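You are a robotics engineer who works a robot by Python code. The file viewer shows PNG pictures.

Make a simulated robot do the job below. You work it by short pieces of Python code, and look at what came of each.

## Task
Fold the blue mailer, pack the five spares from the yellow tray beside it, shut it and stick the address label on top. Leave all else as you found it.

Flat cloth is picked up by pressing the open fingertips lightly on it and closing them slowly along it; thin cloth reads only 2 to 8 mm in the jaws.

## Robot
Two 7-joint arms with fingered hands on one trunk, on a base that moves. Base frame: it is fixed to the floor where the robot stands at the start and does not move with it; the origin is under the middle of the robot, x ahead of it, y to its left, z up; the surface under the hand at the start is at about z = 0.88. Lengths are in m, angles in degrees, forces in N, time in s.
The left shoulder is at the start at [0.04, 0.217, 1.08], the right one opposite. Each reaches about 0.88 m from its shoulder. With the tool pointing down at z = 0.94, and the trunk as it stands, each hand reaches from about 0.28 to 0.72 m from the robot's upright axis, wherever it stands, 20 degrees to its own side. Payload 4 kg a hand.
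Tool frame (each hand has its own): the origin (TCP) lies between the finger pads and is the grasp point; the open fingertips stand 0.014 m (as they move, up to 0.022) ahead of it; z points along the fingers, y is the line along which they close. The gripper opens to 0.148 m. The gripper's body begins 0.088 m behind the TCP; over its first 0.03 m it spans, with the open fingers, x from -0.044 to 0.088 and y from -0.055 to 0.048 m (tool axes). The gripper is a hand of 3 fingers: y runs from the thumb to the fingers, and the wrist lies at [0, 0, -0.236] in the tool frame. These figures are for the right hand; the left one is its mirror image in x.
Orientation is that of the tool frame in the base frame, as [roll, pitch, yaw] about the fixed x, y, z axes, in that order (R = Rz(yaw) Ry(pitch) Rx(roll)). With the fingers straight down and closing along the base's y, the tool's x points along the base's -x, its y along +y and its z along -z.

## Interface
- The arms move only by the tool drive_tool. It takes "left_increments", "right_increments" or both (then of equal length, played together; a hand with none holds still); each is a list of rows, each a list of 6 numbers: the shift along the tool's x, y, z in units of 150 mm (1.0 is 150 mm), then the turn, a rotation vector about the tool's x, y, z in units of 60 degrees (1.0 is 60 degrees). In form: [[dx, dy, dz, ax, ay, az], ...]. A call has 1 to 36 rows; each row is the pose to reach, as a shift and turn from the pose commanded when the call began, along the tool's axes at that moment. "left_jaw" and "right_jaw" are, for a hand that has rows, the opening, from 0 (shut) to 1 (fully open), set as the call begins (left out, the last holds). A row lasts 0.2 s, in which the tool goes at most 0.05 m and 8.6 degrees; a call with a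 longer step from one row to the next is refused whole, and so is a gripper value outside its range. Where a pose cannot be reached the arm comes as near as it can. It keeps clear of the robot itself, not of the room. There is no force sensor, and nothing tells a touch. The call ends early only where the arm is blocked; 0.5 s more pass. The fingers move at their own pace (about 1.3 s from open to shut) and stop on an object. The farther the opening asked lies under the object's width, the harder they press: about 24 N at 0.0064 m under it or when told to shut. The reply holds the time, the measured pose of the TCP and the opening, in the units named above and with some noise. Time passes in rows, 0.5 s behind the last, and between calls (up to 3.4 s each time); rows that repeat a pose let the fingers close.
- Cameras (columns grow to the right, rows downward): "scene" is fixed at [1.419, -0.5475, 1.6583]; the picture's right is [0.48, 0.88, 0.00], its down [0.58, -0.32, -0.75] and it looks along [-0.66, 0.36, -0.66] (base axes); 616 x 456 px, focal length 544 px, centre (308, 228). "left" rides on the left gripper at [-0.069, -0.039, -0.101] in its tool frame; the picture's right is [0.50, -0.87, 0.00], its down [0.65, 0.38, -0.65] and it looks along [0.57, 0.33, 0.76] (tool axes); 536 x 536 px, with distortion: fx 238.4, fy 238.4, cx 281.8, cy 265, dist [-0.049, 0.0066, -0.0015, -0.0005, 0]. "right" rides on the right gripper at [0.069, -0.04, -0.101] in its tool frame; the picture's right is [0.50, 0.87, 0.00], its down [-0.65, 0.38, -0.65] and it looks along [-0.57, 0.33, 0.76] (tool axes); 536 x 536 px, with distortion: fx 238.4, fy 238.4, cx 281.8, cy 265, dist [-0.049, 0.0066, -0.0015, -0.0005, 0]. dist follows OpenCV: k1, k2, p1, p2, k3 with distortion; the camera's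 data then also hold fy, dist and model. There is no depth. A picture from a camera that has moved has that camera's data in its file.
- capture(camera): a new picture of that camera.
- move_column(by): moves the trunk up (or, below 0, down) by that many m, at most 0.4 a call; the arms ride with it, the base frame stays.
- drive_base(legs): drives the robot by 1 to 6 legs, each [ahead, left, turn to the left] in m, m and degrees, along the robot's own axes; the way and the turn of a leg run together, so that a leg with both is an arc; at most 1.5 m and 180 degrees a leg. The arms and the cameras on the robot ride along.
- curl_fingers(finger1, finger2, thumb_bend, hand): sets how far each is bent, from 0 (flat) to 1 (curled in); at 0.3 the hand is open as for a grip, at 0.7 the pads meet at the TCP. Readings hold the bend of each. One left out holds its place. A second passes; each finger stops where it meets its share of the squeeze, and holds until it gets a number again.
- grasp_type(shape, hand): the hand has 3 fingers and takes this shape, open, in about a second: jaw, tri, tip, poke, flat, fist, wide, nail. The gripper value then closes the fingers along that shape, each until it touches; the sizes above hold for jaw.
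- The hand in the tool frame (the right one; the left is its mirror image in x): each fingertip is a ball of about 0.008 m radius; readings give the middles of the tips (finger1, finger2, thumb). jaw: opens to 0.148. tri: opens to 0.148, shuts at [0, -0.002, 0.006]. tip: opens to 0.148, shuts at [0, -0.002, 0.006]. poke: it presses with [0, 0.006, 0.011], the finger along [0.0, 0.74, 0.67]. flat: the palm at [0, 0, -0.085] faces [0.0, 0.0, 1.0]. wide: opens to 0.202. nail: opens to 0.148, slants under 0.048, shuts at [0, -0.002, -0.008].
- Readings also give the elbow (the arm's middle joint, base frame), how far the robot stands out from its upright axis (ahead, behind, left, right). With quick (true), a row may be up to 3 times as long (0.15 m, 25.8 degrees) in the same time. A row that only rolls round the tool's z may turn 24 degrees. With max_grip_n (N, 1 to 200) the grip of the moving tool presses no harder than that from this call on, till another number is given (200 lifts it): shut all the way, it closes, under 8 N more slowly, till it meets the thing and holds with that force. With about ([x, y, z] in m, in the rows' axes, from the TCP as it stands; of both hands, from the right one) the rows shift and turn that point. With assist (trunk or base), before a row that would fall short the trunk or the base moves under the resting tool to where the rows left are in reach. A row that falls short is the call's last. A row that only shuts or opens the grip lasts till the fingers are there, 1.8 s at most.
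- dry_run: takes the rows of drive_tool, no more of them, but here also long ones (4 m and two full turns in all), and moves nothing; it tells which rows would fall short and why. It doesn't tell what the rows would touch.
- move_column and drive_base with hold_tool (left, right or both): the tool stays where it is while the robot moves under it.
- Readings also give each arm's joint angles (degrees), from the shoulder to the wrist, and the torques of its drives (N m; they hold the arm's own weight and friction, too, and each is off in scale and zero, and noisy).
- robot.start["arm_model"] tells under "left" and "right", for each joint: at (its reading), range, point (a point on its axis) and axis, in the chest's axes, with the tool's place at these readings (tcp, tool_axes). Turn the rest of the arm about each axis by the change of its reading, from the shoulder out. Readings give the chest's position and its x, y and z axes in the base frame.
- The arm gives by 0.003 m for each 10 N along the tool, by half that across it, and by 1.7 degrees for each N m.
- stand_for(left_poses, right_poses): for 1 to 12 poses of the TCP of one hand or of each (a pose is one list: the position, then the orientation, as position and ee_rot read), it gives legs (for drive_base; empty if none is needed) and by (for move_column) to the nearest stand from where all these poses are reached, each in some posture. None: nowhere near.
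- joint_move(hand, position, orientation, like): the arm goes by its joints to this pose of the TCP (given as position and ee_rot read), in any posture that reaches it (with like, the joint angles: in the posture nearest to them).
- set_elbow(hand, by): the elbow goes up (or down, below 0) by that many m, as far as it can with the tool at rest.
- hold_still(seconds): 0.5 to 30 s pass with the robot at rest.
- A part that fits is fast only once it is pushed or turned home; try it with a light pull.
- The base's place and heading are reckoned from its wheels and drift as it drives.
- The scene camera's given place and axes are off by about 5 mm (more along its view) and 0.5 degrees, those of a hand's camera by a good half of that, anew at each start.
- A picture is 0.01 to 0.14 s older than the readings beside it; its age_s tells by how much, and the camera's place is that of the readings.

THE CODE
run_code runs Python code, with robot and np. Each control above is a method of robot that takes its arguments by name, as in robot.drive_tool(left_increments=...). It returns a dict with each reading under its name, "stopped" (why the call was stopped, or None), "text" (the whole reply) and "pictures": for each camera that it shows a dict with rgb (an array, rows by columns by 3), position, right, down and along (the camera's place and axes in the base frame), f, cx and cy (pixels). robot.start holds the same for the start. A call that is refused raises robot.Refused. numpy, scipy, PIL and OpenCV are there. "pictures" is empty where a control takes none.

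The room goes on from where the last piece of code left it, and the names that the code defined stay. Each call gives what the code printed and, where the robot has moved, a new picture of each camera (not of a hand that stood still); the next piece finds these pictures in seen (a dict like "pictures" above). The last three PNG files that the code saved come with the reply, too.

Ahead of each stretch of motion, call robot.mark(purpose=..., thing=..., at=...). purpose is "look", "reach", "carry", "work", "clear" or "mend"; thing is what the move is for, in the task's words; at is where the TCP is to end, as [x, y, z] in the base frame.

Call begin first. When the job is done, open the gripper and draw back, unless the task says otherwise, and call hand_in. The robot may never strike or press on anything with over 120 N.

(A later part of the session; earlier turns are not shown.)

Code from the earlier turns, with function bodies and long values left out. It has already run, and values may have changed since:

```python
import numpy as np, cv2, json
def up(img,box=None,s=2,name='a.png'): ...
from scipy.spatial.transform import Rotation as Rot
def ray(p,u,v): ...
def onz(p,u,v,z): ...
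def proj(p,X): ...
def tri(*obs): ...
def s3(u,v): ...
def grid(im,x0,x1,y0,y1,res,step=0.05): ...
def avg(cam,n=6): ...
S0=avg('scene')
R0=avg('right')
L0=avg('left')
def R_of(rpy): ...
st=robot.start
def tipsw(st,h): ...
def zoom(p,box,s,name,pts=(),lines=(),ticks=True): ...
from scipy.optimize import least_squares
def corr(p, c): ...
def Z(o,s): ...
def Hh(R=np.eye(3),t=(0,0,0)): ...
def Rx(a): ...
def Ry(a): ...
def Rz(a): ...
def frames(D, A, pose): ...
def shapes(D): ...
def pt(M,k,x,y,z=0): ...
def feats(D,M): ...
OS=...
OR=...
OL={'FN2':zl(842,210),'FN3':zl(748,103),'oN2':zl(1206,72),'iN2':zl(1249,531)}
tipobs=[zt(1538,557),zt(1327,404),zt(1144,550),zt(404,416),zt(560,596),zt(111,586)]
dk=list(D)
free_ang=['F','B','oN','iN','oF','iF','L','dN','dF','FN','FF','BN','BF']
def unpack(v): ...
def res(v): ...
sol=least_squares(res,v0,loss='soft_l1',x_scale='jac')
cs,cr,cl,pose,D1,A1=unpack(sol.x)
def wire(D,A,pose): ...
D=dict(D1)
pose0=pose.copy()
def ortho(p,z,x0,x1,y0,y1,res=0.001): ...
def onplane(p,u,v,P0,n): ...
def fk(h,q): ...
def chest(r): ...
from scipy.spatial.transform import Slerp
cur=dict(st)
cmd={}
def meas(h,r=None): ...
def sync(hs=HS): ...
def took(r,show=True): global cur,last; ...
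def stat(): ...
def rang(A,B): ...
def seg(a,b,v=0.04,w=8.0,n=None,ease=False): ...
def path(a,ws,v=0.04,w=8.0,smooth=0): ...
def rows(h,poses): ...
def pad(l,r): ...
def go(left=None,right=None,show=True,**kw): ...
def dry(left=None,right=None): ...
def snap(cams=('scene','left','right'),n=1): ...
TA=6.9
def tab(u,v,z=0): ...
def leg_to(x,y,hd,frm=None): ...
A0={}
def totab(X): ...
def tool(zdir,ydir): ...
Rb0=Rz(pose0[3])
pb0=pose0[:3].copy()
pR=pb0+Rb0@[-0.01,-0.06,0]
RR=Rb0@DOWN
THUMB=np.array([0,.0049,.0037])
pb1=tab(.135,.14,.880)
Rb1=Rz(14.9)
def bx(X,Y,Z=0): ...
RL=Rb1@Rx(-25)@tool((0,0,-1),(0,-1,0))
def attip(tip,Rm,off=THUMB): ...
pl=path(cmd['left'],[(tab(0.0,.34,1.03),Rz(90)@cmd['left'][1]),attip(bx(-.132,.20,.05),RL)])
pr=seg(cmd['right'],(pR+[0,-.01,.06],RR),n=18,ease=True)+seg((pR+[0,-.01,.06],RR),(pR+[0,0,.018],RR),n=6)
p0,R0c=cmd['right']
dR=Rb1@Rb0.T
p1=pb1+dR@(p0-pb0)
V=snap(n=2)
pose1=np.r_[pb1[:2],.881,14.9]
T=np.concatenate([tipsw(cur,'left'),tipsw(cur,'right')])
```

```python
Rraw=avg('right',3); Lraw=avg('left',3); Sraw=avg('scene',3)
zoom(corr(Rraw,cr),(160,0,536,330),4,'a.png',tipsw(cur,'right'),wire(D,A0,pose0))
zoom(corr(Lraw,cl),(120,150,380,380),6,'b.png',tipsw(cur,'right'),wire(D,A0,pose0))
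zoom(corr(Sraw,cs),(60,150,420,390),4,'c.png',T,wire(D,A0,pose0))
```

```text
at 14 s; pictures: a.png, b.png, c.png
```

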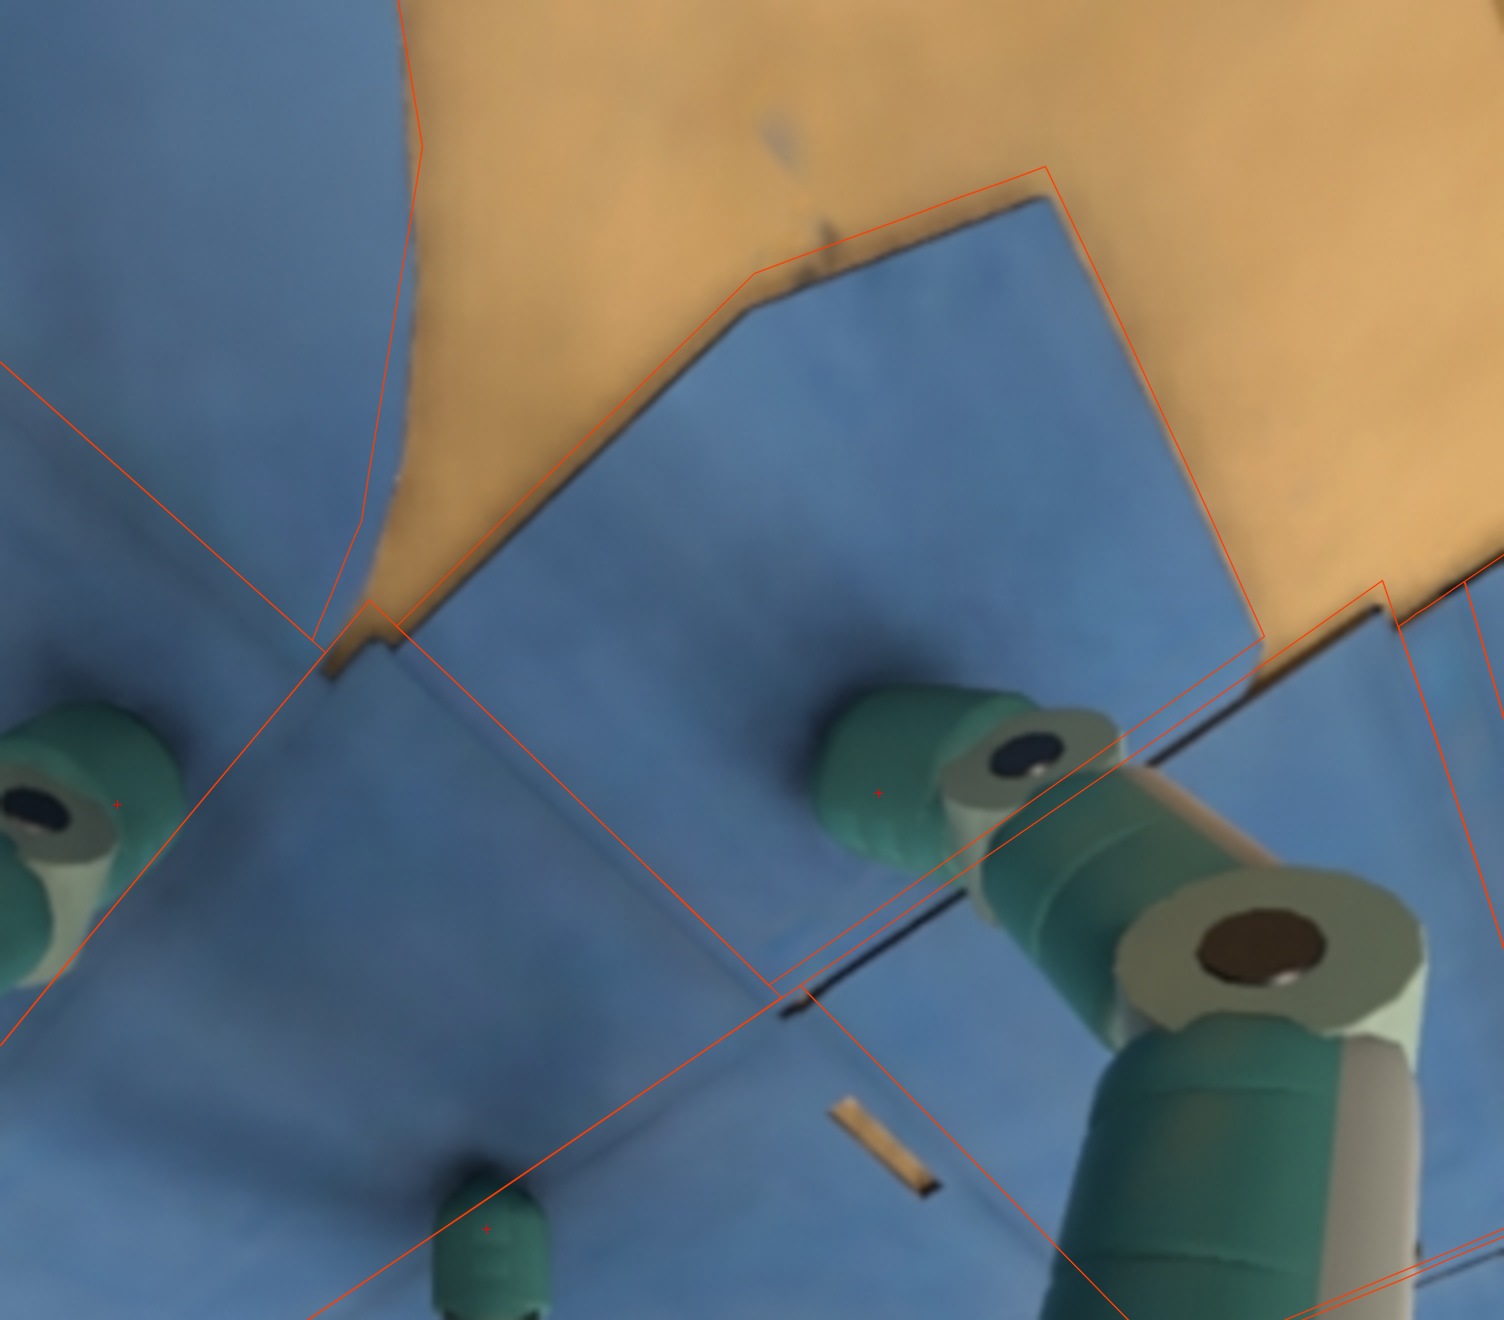

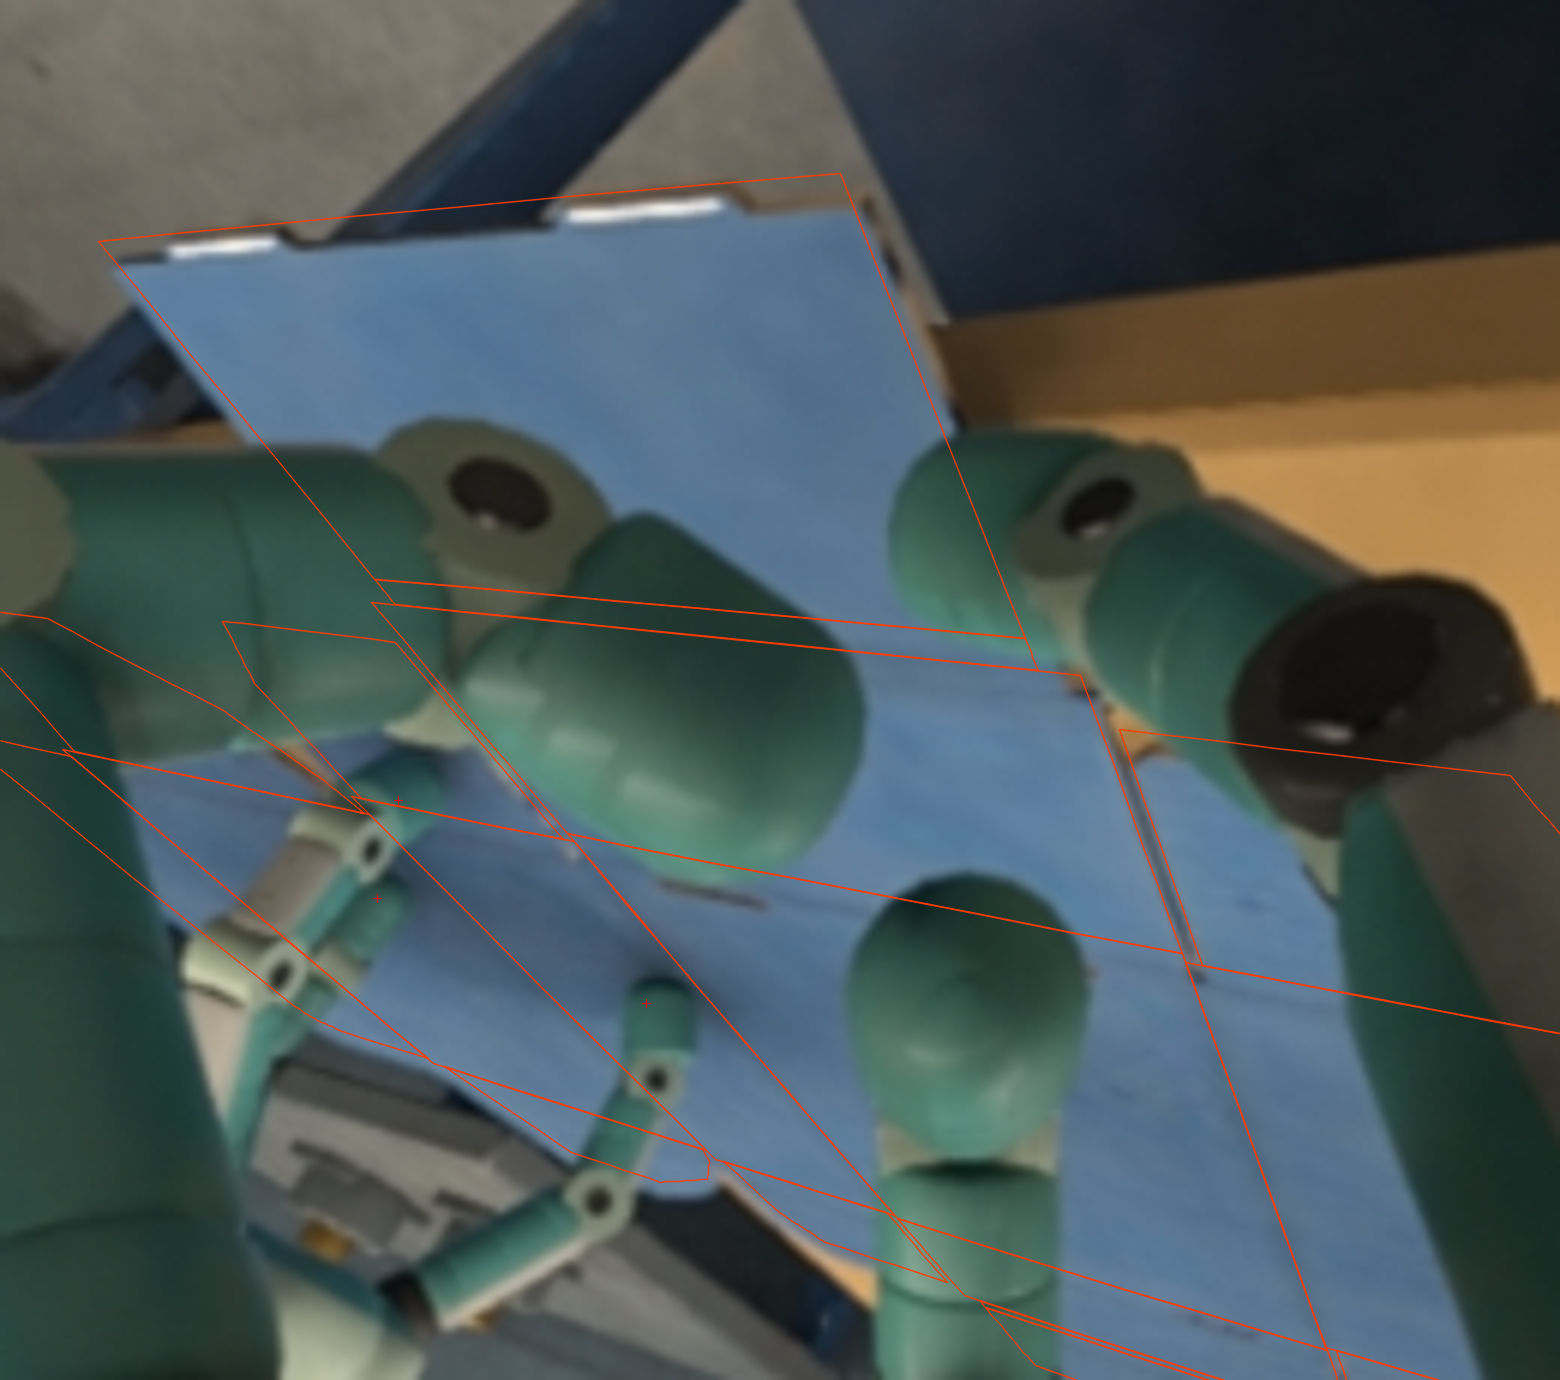

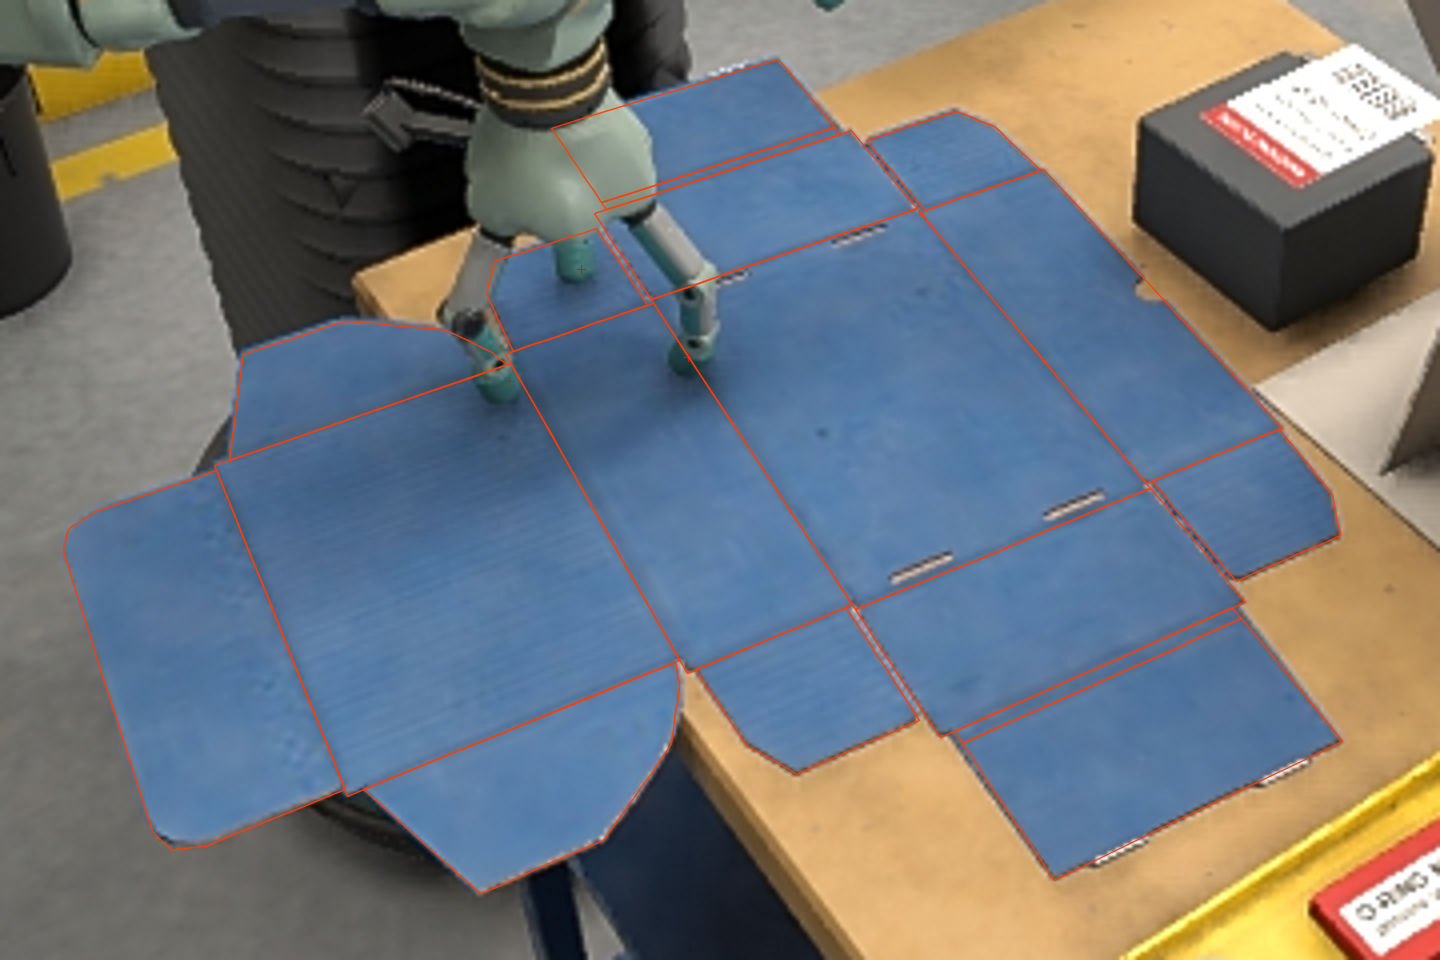

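```python
za2=Z((160,0),4); zb2=Z((120,150),6); zc2=Z((60,150),4)
OR2={'BN2':za2(1047,197),'BN3':za2(750,310),'BN4':za2(397,648),'B2':za2(376,639),'L1':za2(326,681),'BN1':za2(1263,648),'oN3':za2(1378,609),'sN0':za2(1397,629),'slNR':za2(884,1146)}
OL2={'iN2':zb2(862,208),'iN3':zb2(112,266),'slNR':zb2(712,895),'slFL':zb2(1215,1326)}
T2=T.copy(); tips2S={3:zc2(574,262),4:zc2(688,354),5:zc2(497,383)}; tips2L={4:zb2(658,1008),3:zb2(408,790)}
Tst=np.concatenate([tipsw(st,'left'),tipsw(st,'right')])
for O in(OS,OR):
    for k in('base0','base1','base2','base3'): O.pop(k,None)
def odo(p,o,c):  # odometry frame -> true frame, o=(dx,dy,dyaw) about c
    q=dict(p);Rm=Rz(o[2]);q['position']=c+Rm@(p['position']-c)+[o[0],o[1],0]
    for k in('right','down','along'): q[k]=Rm@p[k]
    return q
c2=np.array([.6,-.25,0]); D0=dict(D)
def res2(v):
    cs,cr,cl,pose,d,A=unpack(v[:-3]); o=v[-3:]; f=feats(d,frames(d,A,pose)); r=[]
    for q,O,sg in((corr(S0,cs),OS,.4),(corr(R0,cr),OR,.4),(corr(L0,cl),OL,.4),(odo(corr(Rraw,cr),o,c2),OR2,.8),(odo(corr(Lraw,cl),o,c2),OL2,.8)):
        r+=list(((proj(q,np.array([f[k] for k in O]))-np.array(list(O.values())))/sg).ravel())
    r+=list(((proj(corr(S0,cs),Tst)-np.array(tipobs))/1.0).ravel())
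    Tt=c2+(T2-c2)@Rz(o[2]).T+[o[0],o[1],0]
    r+=list(((proj(corr(S0,cs),Tt[list(tips2S)])-np.array(list(tips2S.values())))/.8).ravel())
    r+=list(((proj(corr(Lraw,cl),T2[list(tips2L)])-np.array(list(tips2L.values())))/1.2).ravel())
    r+=list(cs/[.005,.005,.01,.009,.009,.009])+list(cr/[.002,.002,.003,.005,.005,.005])+list(cl/[.002,.002,.003,.005,.005,.005])+list(o/[.003,.003,.3])
    r+=[(d[k]-D0[k])/(.0005 if k in('sp','a') else .01) for k in dk]+[A[k]/(1 if k in('iN','L','dN','dF') else .1) for k in free_ang]+[(pose[2]-.8835)/.001]
    return np.array(r)
v1=np.r_[sol.x,0,0,0]
sol2=least_squares(res2,v1,loss='soft_l1',x_scale='jac'); cs,cr,cl,poseT,D,A1=unpack(sol2.x[:-3]); ODO=sol2.x[-3:]
print(cs,cr,cl,poseT,ODO);print({k:round(float(x),4) for k,x in D.items()});print({k:round(float(x),1) for k,x in A1.items()});print(np.sqrt(np.mean(sol2.fun**2)))
CC={'scene':cs,'right':cr,'left':cl}
def unodo(p,o,c):
    q=dict(p);Rm=Rz(-o[2]);q['position']=c+Rm@(p['position']-[o[0],o[1],0]-c)
    for k in('right','down','along'): q[k]=Rm@p[k]
    return q
def snap(cams=('scene','left','right'),n=1):
    out={}
    for c in cams:
        q=corr(avg(c,n),CC[c]); out[c]=unodo(q,ODO,c2) if c=='scene' else q
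    return out
pose=np.r_[c2+Rz(-ODO[2])@(poseT[:3]-[ODO[0],ODO[1],0]-c2),poseT[3]-ODO[2]]; print(pose)
zoom(corr(Rraw,cr),(160,0,536,330),3,'a.png',tipsw(cur,'right'),wire(D,A1,pose))
zoom(corr(Lraw,cl),(120,150,380,380),4,'b.png',T2,wire(D,A1,pose))
```

```text
[-0.003   0.0054 -0.0004 -0.0095  0.0028 -0.006 ] [ 0.0008  0.0018  0.0024  0.0008 -0.     -0.0023] [ 0.0004  0.0037 -0.0013  0.0044  0.002   0.0023] [ 0.691  -0.2129  0.8821  0.6595] [-0.001  -0.0019 -0.0852]
{'a': 0.1235, 'b': 0.08, 'af': 0.1201, 'hf': 0.0808, 'hb': 0.0826, 'le': 0.0737, 'hs': 0.0828, 'sp': 0.0075, 'hi': 0.0792, 'bi': 0.0731, 'wl': 0.1531, 'al': 0.1116, 'ld': 0.0734, 'lt': 0.077, 'at': 0.108, 'sx': 0.1163, 'sy': 0.0418, 'e0': 0.0039, 'e1': 0.0633, 'e2': 0.0789, 'e3': 0.049, 'd0': 0.0659, 'd1': 0.1196, 'd2': 0.146}
{'F': 0.0, 'B': 0.0, 'oN': -0.0, 'iN': 0.8, 'oF': 0.0, 'iF': -0.0, 'L': -0.1, 'dN': 1.0, 'dF': -0.1, 'FN': 0.0, 'FF': -0.0, 'BN': -0.0, 'BF': -0.0}
0.901768252696461
[ 0.6919 -0.2109  0.8821  0.7447]
at 14 s; pictures: a.png, b.png
```

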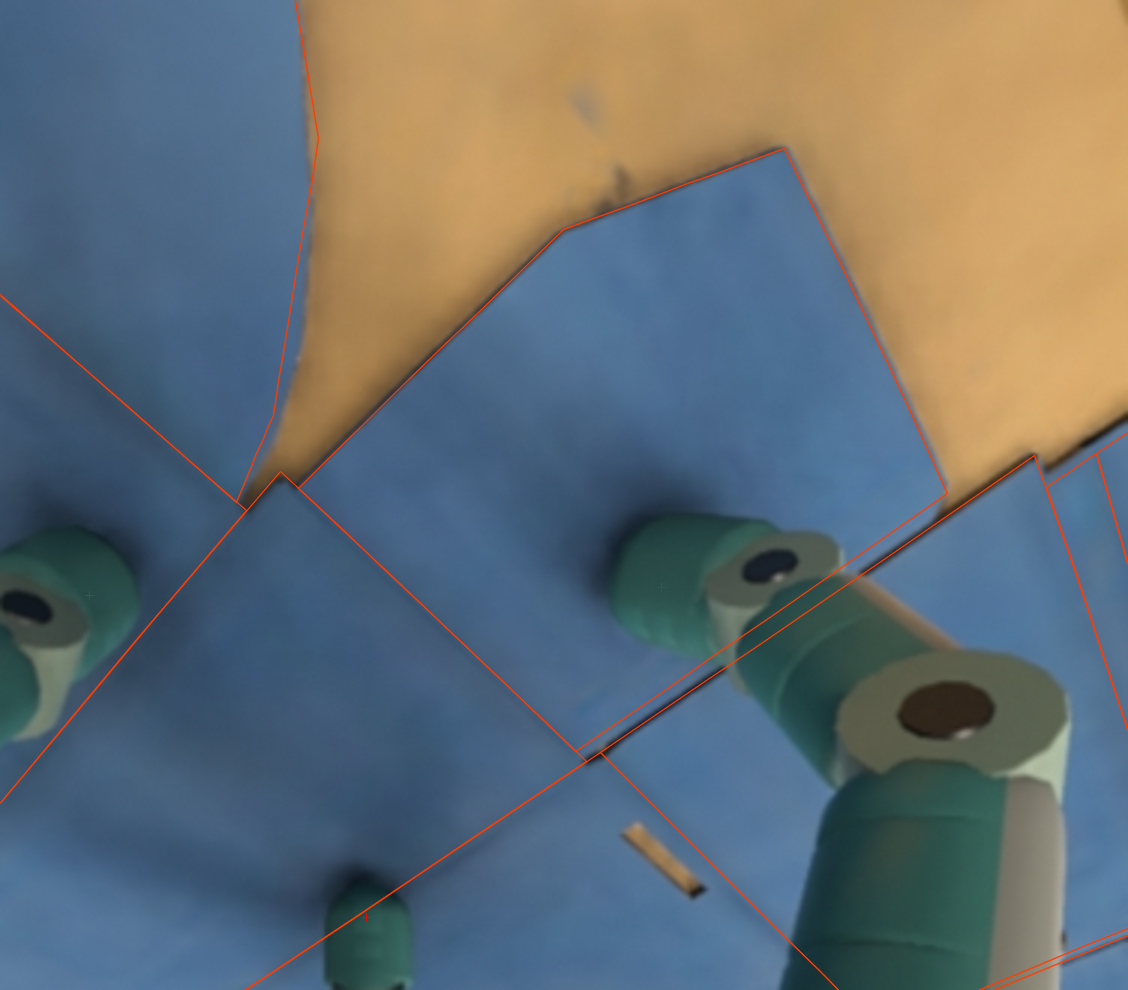

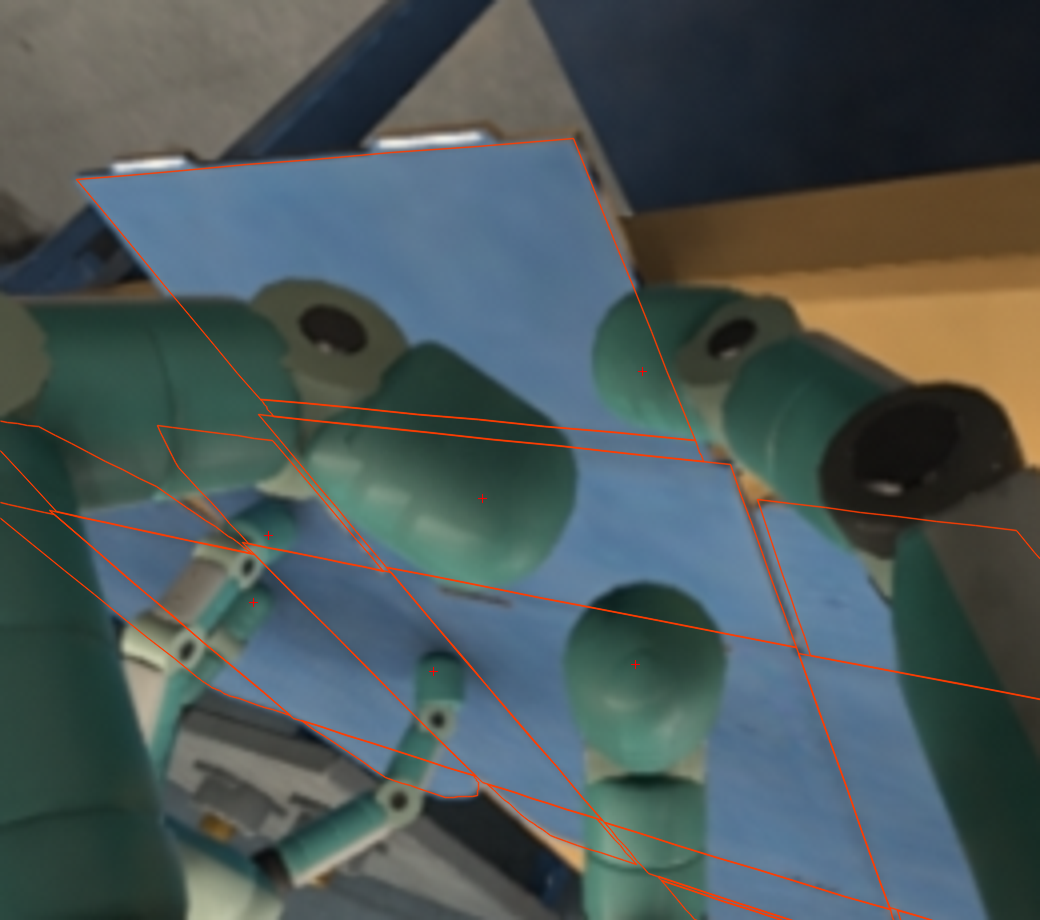

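```python
ZT=0.880; TH=0.0026; pose[2]=.8826
def finger(rho,z,ang,poke=None):
    b=np.array([.038,-.085]);t=np.array([rho,z]);d=np.linalg.norm(t-b);L1,L2=.049,.053
    if poke is not None: P=[b]+[np.array(q) for q in poke]+[t]
    else:
        a=min((L1*L1-L2*L2+d*d)/(2*d),L1);hh=np.sqrt(max(L1*L1-a*a,0));u=(t-b)/d;k=b+a*u+hh*np.array([u[1],-u[0]]);P=[b,k,t]
    e=np.array([np.cos(np.radians(ang)),np.sin(np.radians(ang))]);out=[]
    for i in range(len(P)-1):
        for s in np.linspace(0,1,6)[1:]:
            q=P[i]+s*(P[i+1]-P[i]);out.append([*(q[0]*e),q[1],.0095])
    return out
def handpts(h,shape):
    if shape=='poke':
        F=finger(-.005,.004,-90,[(.031,-.037),(.009,-.007)]);F2=finger(.017,-.03,30,[(.064,-.045),(.036,-.022)])+finger(.017,-.03,150,[(.064,-.045),(.036,-.022)])
    else:
        rho=.008+.074*shape;F=finger(rho,.006,-90);F2=finger(rho,.006,30)+finger(rho,.006,150)
    s=1 if h=='right' else -1
    Bd=[[.024*np.cos(a),.024*np.sin(a),z,.024] for a in np.radians(np.arange(30,390,60)) for z in(-.108,-.125)]+[[0,0,z,.038] for z in(-.15,-.175,-.2)]+[[0,0,-.24,.062],[s*.073,-.043,-.11,.018],[s*.052,-.03,-.12,.012]]
    return {'thumb':np.array(F),'fingers':np.array(F2),'body':np.array(Bd)}
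def dpoly(P,M,poly):
    Q=(P-M[:3,3])@M[:3,:3]; poly=np.array(poly,float); d2=np.full(len(Q),9.);sg=[]
    for i in range(len(poly)):
        a,b=poly[i],poly[(i+1)%len(poly)];e=b-a;t=np.clip((Q[:,:2]-a)@e/(e@e),0,1);d2=np.minimum(d2,np.linalg.norm(Q[:,:2]-a-t[:,None]*e,axis=1));sg.append(e[0]*(Q[:,1]-a[1])-e[1]*(Q[:,0]-a[0]))
    sg=np.array(sg);ins=(sg>=0).all(0)|(sg<=0).all(0);d2[ins]=0
    dz=np.maximum(np.maximum(Q[:,2],-TH-Q[:,2]),0);return np.hypot(d2,dz)
def dbox(P,c,Rm,hf): return np.linalg.norm(np.maximum(np.abs((P-c)@Rm)-hf,0),axis=1)
def obstacles():
    x,y,hd=cur['robot x, y, heading'];zc=cur['chest position'][2]
    return {'table':(tab(.5,.297,ZT-.02),Rz(TA),np.array([.5,.297,.02])),'block':(np.array([.681,.031,.917]),Rz(8),np.array([.057,.055,.037])),'label':(np.array([.677,.06,.954]),Rz(8),np.array([.04,.057,.001])),
     'stand':(tab(.555,.52,1.03),Rz(TA),np.array([.215,.075,.15])),'gusset':(tab(.555,.41,.91),Rz(TA),np.array([.135,.05,.03])),'tray':(tab(.715,.17,.887),Rz(TA),np.array([.145,.092,.008])),
     'bellows':(np.array([x,y,zc-.12-.3]),Rz(hd),np.array([.225,.19,.3])),'chest':(np.array([x,y,zc]),Rz(hd),np.array([.1,.14,.12]))}
def wpts(h,ps,shape):
    return {k:(ps[0]+v[:,:3]@ps[1].T,v[:,3]) for k,v in handpts(h,shape).items()}
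def clear(h,poses,shape,As,pose,other=None,thr=.008,D_=None):
    best={};S_=shapes(D);ob=obstacles()
    for i,ps in enumerate(poses):
        A=As[i] if isinstance(As,list) else As;M=frames(D,A,pose[i] if isinstance(pose,list) else pose)
        for part,(P,rr) in wpts(h,ps,shape).items():
            ds={k:(dpoly(P,M[k],S_[k])-rr).min() for k in S_};ds.update({k:(dbox(P,*o)-rr).min() for k,o in ob.items()})
            if other:
                oh,op,osh=other;op=op[min(i,len(op)-1)] if isinstance(op,list) else op
                for pp,(P2,r2) in wpts(oh,op,osh).items(): ds['other-'+pp]=(np.linalg.norm(P[:,None]-P2[None],axis=2)-rr[:,None]-r2[None]).min()
            for k,d in ds.items():
                if d<(thr*2.5 if k.startswith('other') else thr): best.setdefault((part,k),[]).append((i,d))
    for k,v in best.items():
        i,d=min(v,key=lambda q:q[1]);print('  ',h,k,'min %.1f mm at %d'%(d*1000,i),'rows',v[0][0],'-',v[-1][0])
def B_(pose): 
    Rb=Rz(pose[3]);return (lambda X,Y,Z=0:pose[:3]+Rb@np.array([X,Y,Z])),Rb
bx,Rb=B_(pose)
PIN=np.array([0,-.002,.006])
RP=Rb@tool((1,1.15,0),(0,0,1))
pinch=attip(bx(-.099,-.294,-TH/2),RP,PIN)
pre=(pinch[0]-RP[:,2]*.075+[0,0,.004],RP)
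p0,R0c=cmd['right']
Rm_=Slerp([0,1],Rot.from_matrix([R0c,RP]))
pr=path(cmd['right'],[(p0+[0,-.005,.03],R0c),(bx(-.14,-.29,.075),Rm_(.55).as_matrix()),(pre[0]+[-.005,-.005,.045],Rm_(.95).as_matrix()),(pre[0],RP,.025),(pinch[0],RP,.02)],smooth=1)
clear('right',pr,.6,{},pose);print(len(pr));dry(right=pr)
```

```text
21
dry: every row is in reach
right fingertips at the last pose, as now bent (base frame): [[0.562, -0.475, 0.908], [0.633, -0.535, 0.909], [0.598, -0.505, 0.831]]
at 14 s; pictures: scene
```

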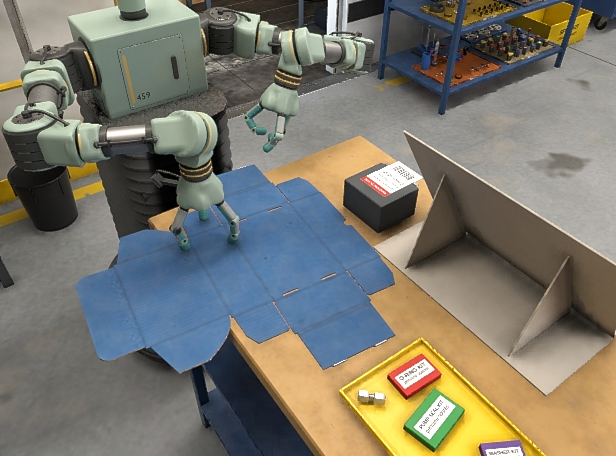

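```python
robot.mark(purpose='reach',thing='blue mailer',at=list(pinch[0]))
r=go(right=pr)
V=snap(('scene','right'))
zoom(V['right'],(0,0,536,440),2,'b.png',tipsw(cur,'right'),wire(D,{},pose))
```

```text
left [ 0.4081 -0.1126  0.9333] [154.7, -0.1, 14.7] err mm [ 0.1 -2.3  0.7] deg [0. 0. 0.] gap 0.0002 bend [0.78, 0.78, 0.9] 
   q [77.6, 50.4, -58.4, 128.6, -113.6, 104.9, 142.5] tau [13.41, 3.36, 6.11, -1.52, -0.03, -0.26, 0.11] elb [0.2612, 0.2176, 1.0397]
right [ 0.5933 -0.5131  0.8846] [90.1, -0.1, 139.9] err mm [ 0.4 -2.3  1.3] deg [0.1 0.2 0.1] gap 0.0887 bend [0.46, 0.46, 0.46] 
   q [30.2, 74.0, -55.0, 108.5, 32.2, 23.0, 23.1] tau [6.95, 12.94, 7.4, 2.5, 0.27, 0.93, 0.03] elb [0.2189, -0.8378, 0.9814]
t 19.0 chest [0.0392, -0.2965, 1.0789]
at 19 s; pictures: scene, right, b.png
```

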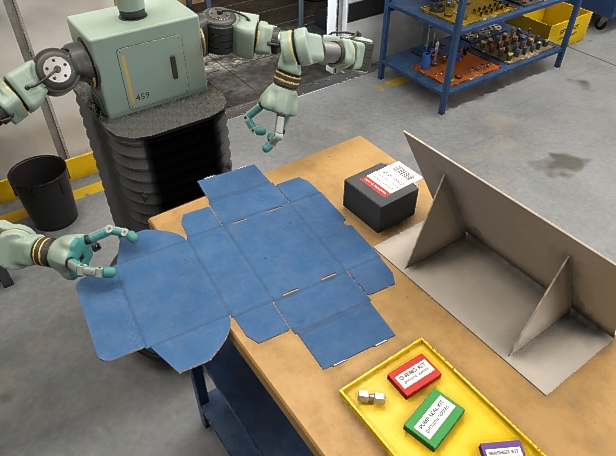

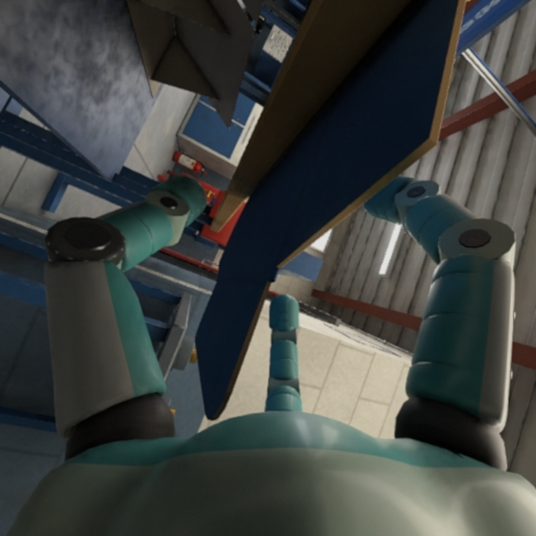

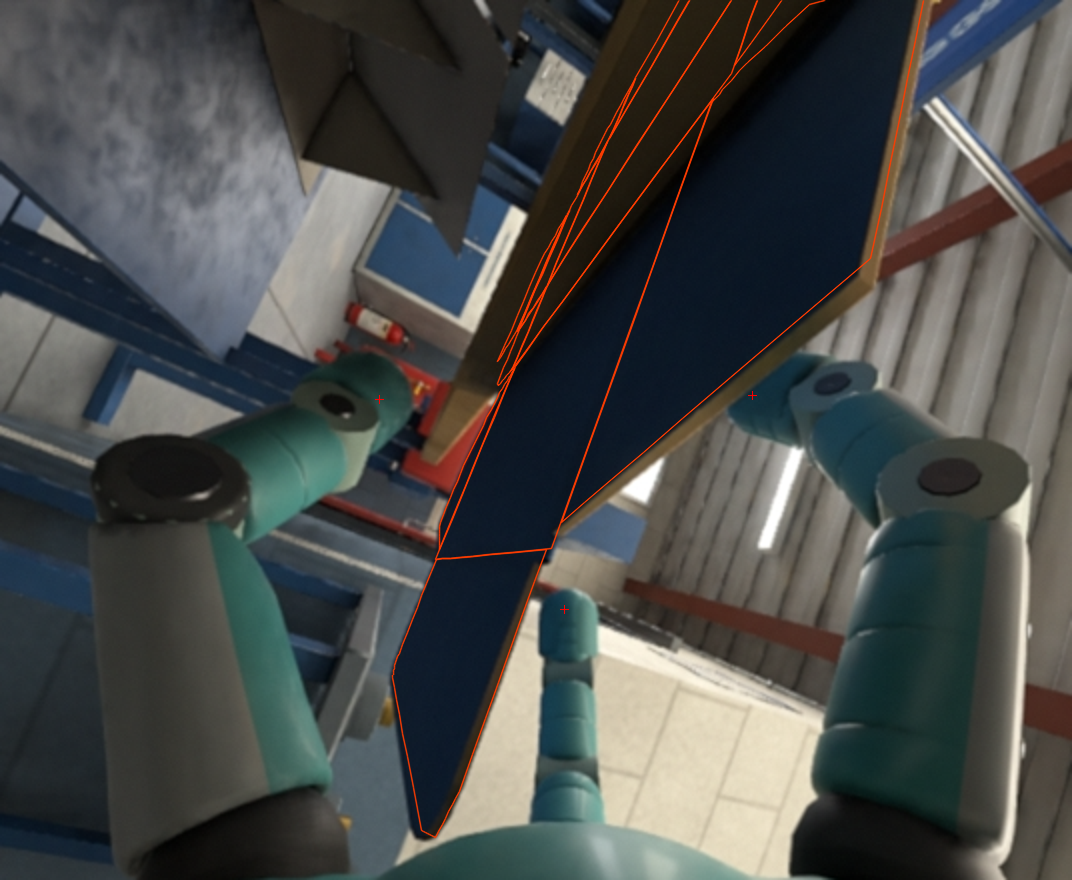

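```python
robot.mark(purpose='work',thing='blue mailer',at=list(pinch[0]))
r=go(right=[(cmd['right'][0]+[0,.002,-.001],RP)],right_jaw=0.0); print(cur['right_fingertips'])
pose1=np.r_[tab(.135,.14)[:2],pose[2],14.9]; bx1,Rb1=B_(pose1)
p0,R0c=cmd['right']; dR=Rb1@Rb.T
p1=pose1[:3]+dR@(p0-pose[:3])+[0,0,.003]
pr=seg(cmd['right'],(p1,dR@R0c),n=10,ease=True)
hold=attip(bx1(-.025,.03,.035),RL)
pl=seg(cmd['left'],hold,n=10,ease=True)
clear('left',pl,'poke',{},pose1); dry(pl,pr)
robot.mark(purpose='carry',thing='blue mailer',at=list(p1))
r=go(pl,pr)
V=snap(n=2)
T=np.concatenate([tipsw(cur,'left'),tipsw(cur,'right')])
zoom(V['scene'],(0,100,400,400),4,'a.png',T,wire(D,A0,pose1))
zoom(V['left'],(0,0,536,460),3,'b.png',T,wire(D,A0,pose1))
```

```text
left [ 0.4083 -0.1125  0.9331] [154.7, -0.1, 14.7] err mm [ 0.3 -2.2  0.5] deg [0. 0. 0.] gap 0.0002 bend [0.78, 0.78, 0.9] 
   q [77.5, 50.4, -58.4, 128.6, -113.6, 104.9, 142.5] tau [14.05, 2.46, 4.78, -0.77, 0.02, -0.32, -0.01] elb [0.2656, 0.218, 1.0368]
right [ 0.5931 -0.5094  0.8823] [90.0, -0.2, 139.9] err mm [ 0.2 -0.6 -0. ] deg [0.  0.2 0.2] gap 0.0417 bend [0.58, 0.59, 0.59] 
   q [29.9, 73.5, -54.7, 108.7, 32.6, 22.4, 22.7] tau [7.59, 12.32, 7.45, 2.31, 0.23, 0.96, 0.04] elb [0.2182, -0.8394, 0.9757]
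t 20.8 chest [0.0393, -0.2964, 1.0789]
[[0.0261, 0.0143, 0.0059], [-0.025, 0.0139, 0.0062], [0.0003, -0.0293, 0.0064]]
dry: every row is in reach
left fingertips at the last pose, as now bent (base frame): [[0.54, -0.247, 0.95], [0.572, -0.239, 0.951], [0.558, -0.25, 0.912]]
right fingertips at the last pose, as now bent (base frame): [[0.551, -0.573, 0.898], [0.589, -0.591, 0.897], [0.571, -0.582, 0.86]]
left [ 0.5583 -0.2474  0.9182] [155.3, 0.1, 15.1] err mm [ 1.5  0.  -0.7] deg [ 0.3 -0.  -0.2] gap 0.0002 bend [0.78, 0.78, 0.9] 
   q [82.9, 21.4, -68.5, 93.7, -122.6, 102.0, 137.1] tau [18.81, 2.52, 7.26, -0.15, 0.03, -0.24, -0.02] elb [0.382, 0.074, 1.0468]
right [ 0.5678 -0.5886  0.8854] [90.2, 0.1, 153.9] err mm [0.8 0.2 0.1] deg [ 0.2  0.  -0.1] gap 0.003 bend [0.71, 0.71, 0.69] 
   q [41.2, 79.1, -67.7, 90.1, -2.1, 59.4, 39.8] tau [7.59, 12.96, 7.51, 1.46, 0.63, 1.01, 0.01] elb [0.2131, -0.8501, 1.0138]
t 24.4 chest [0.0397, -0.2978, 1.0781]
at 24 s; pictures: scene, right, left, a.png, b.png
```

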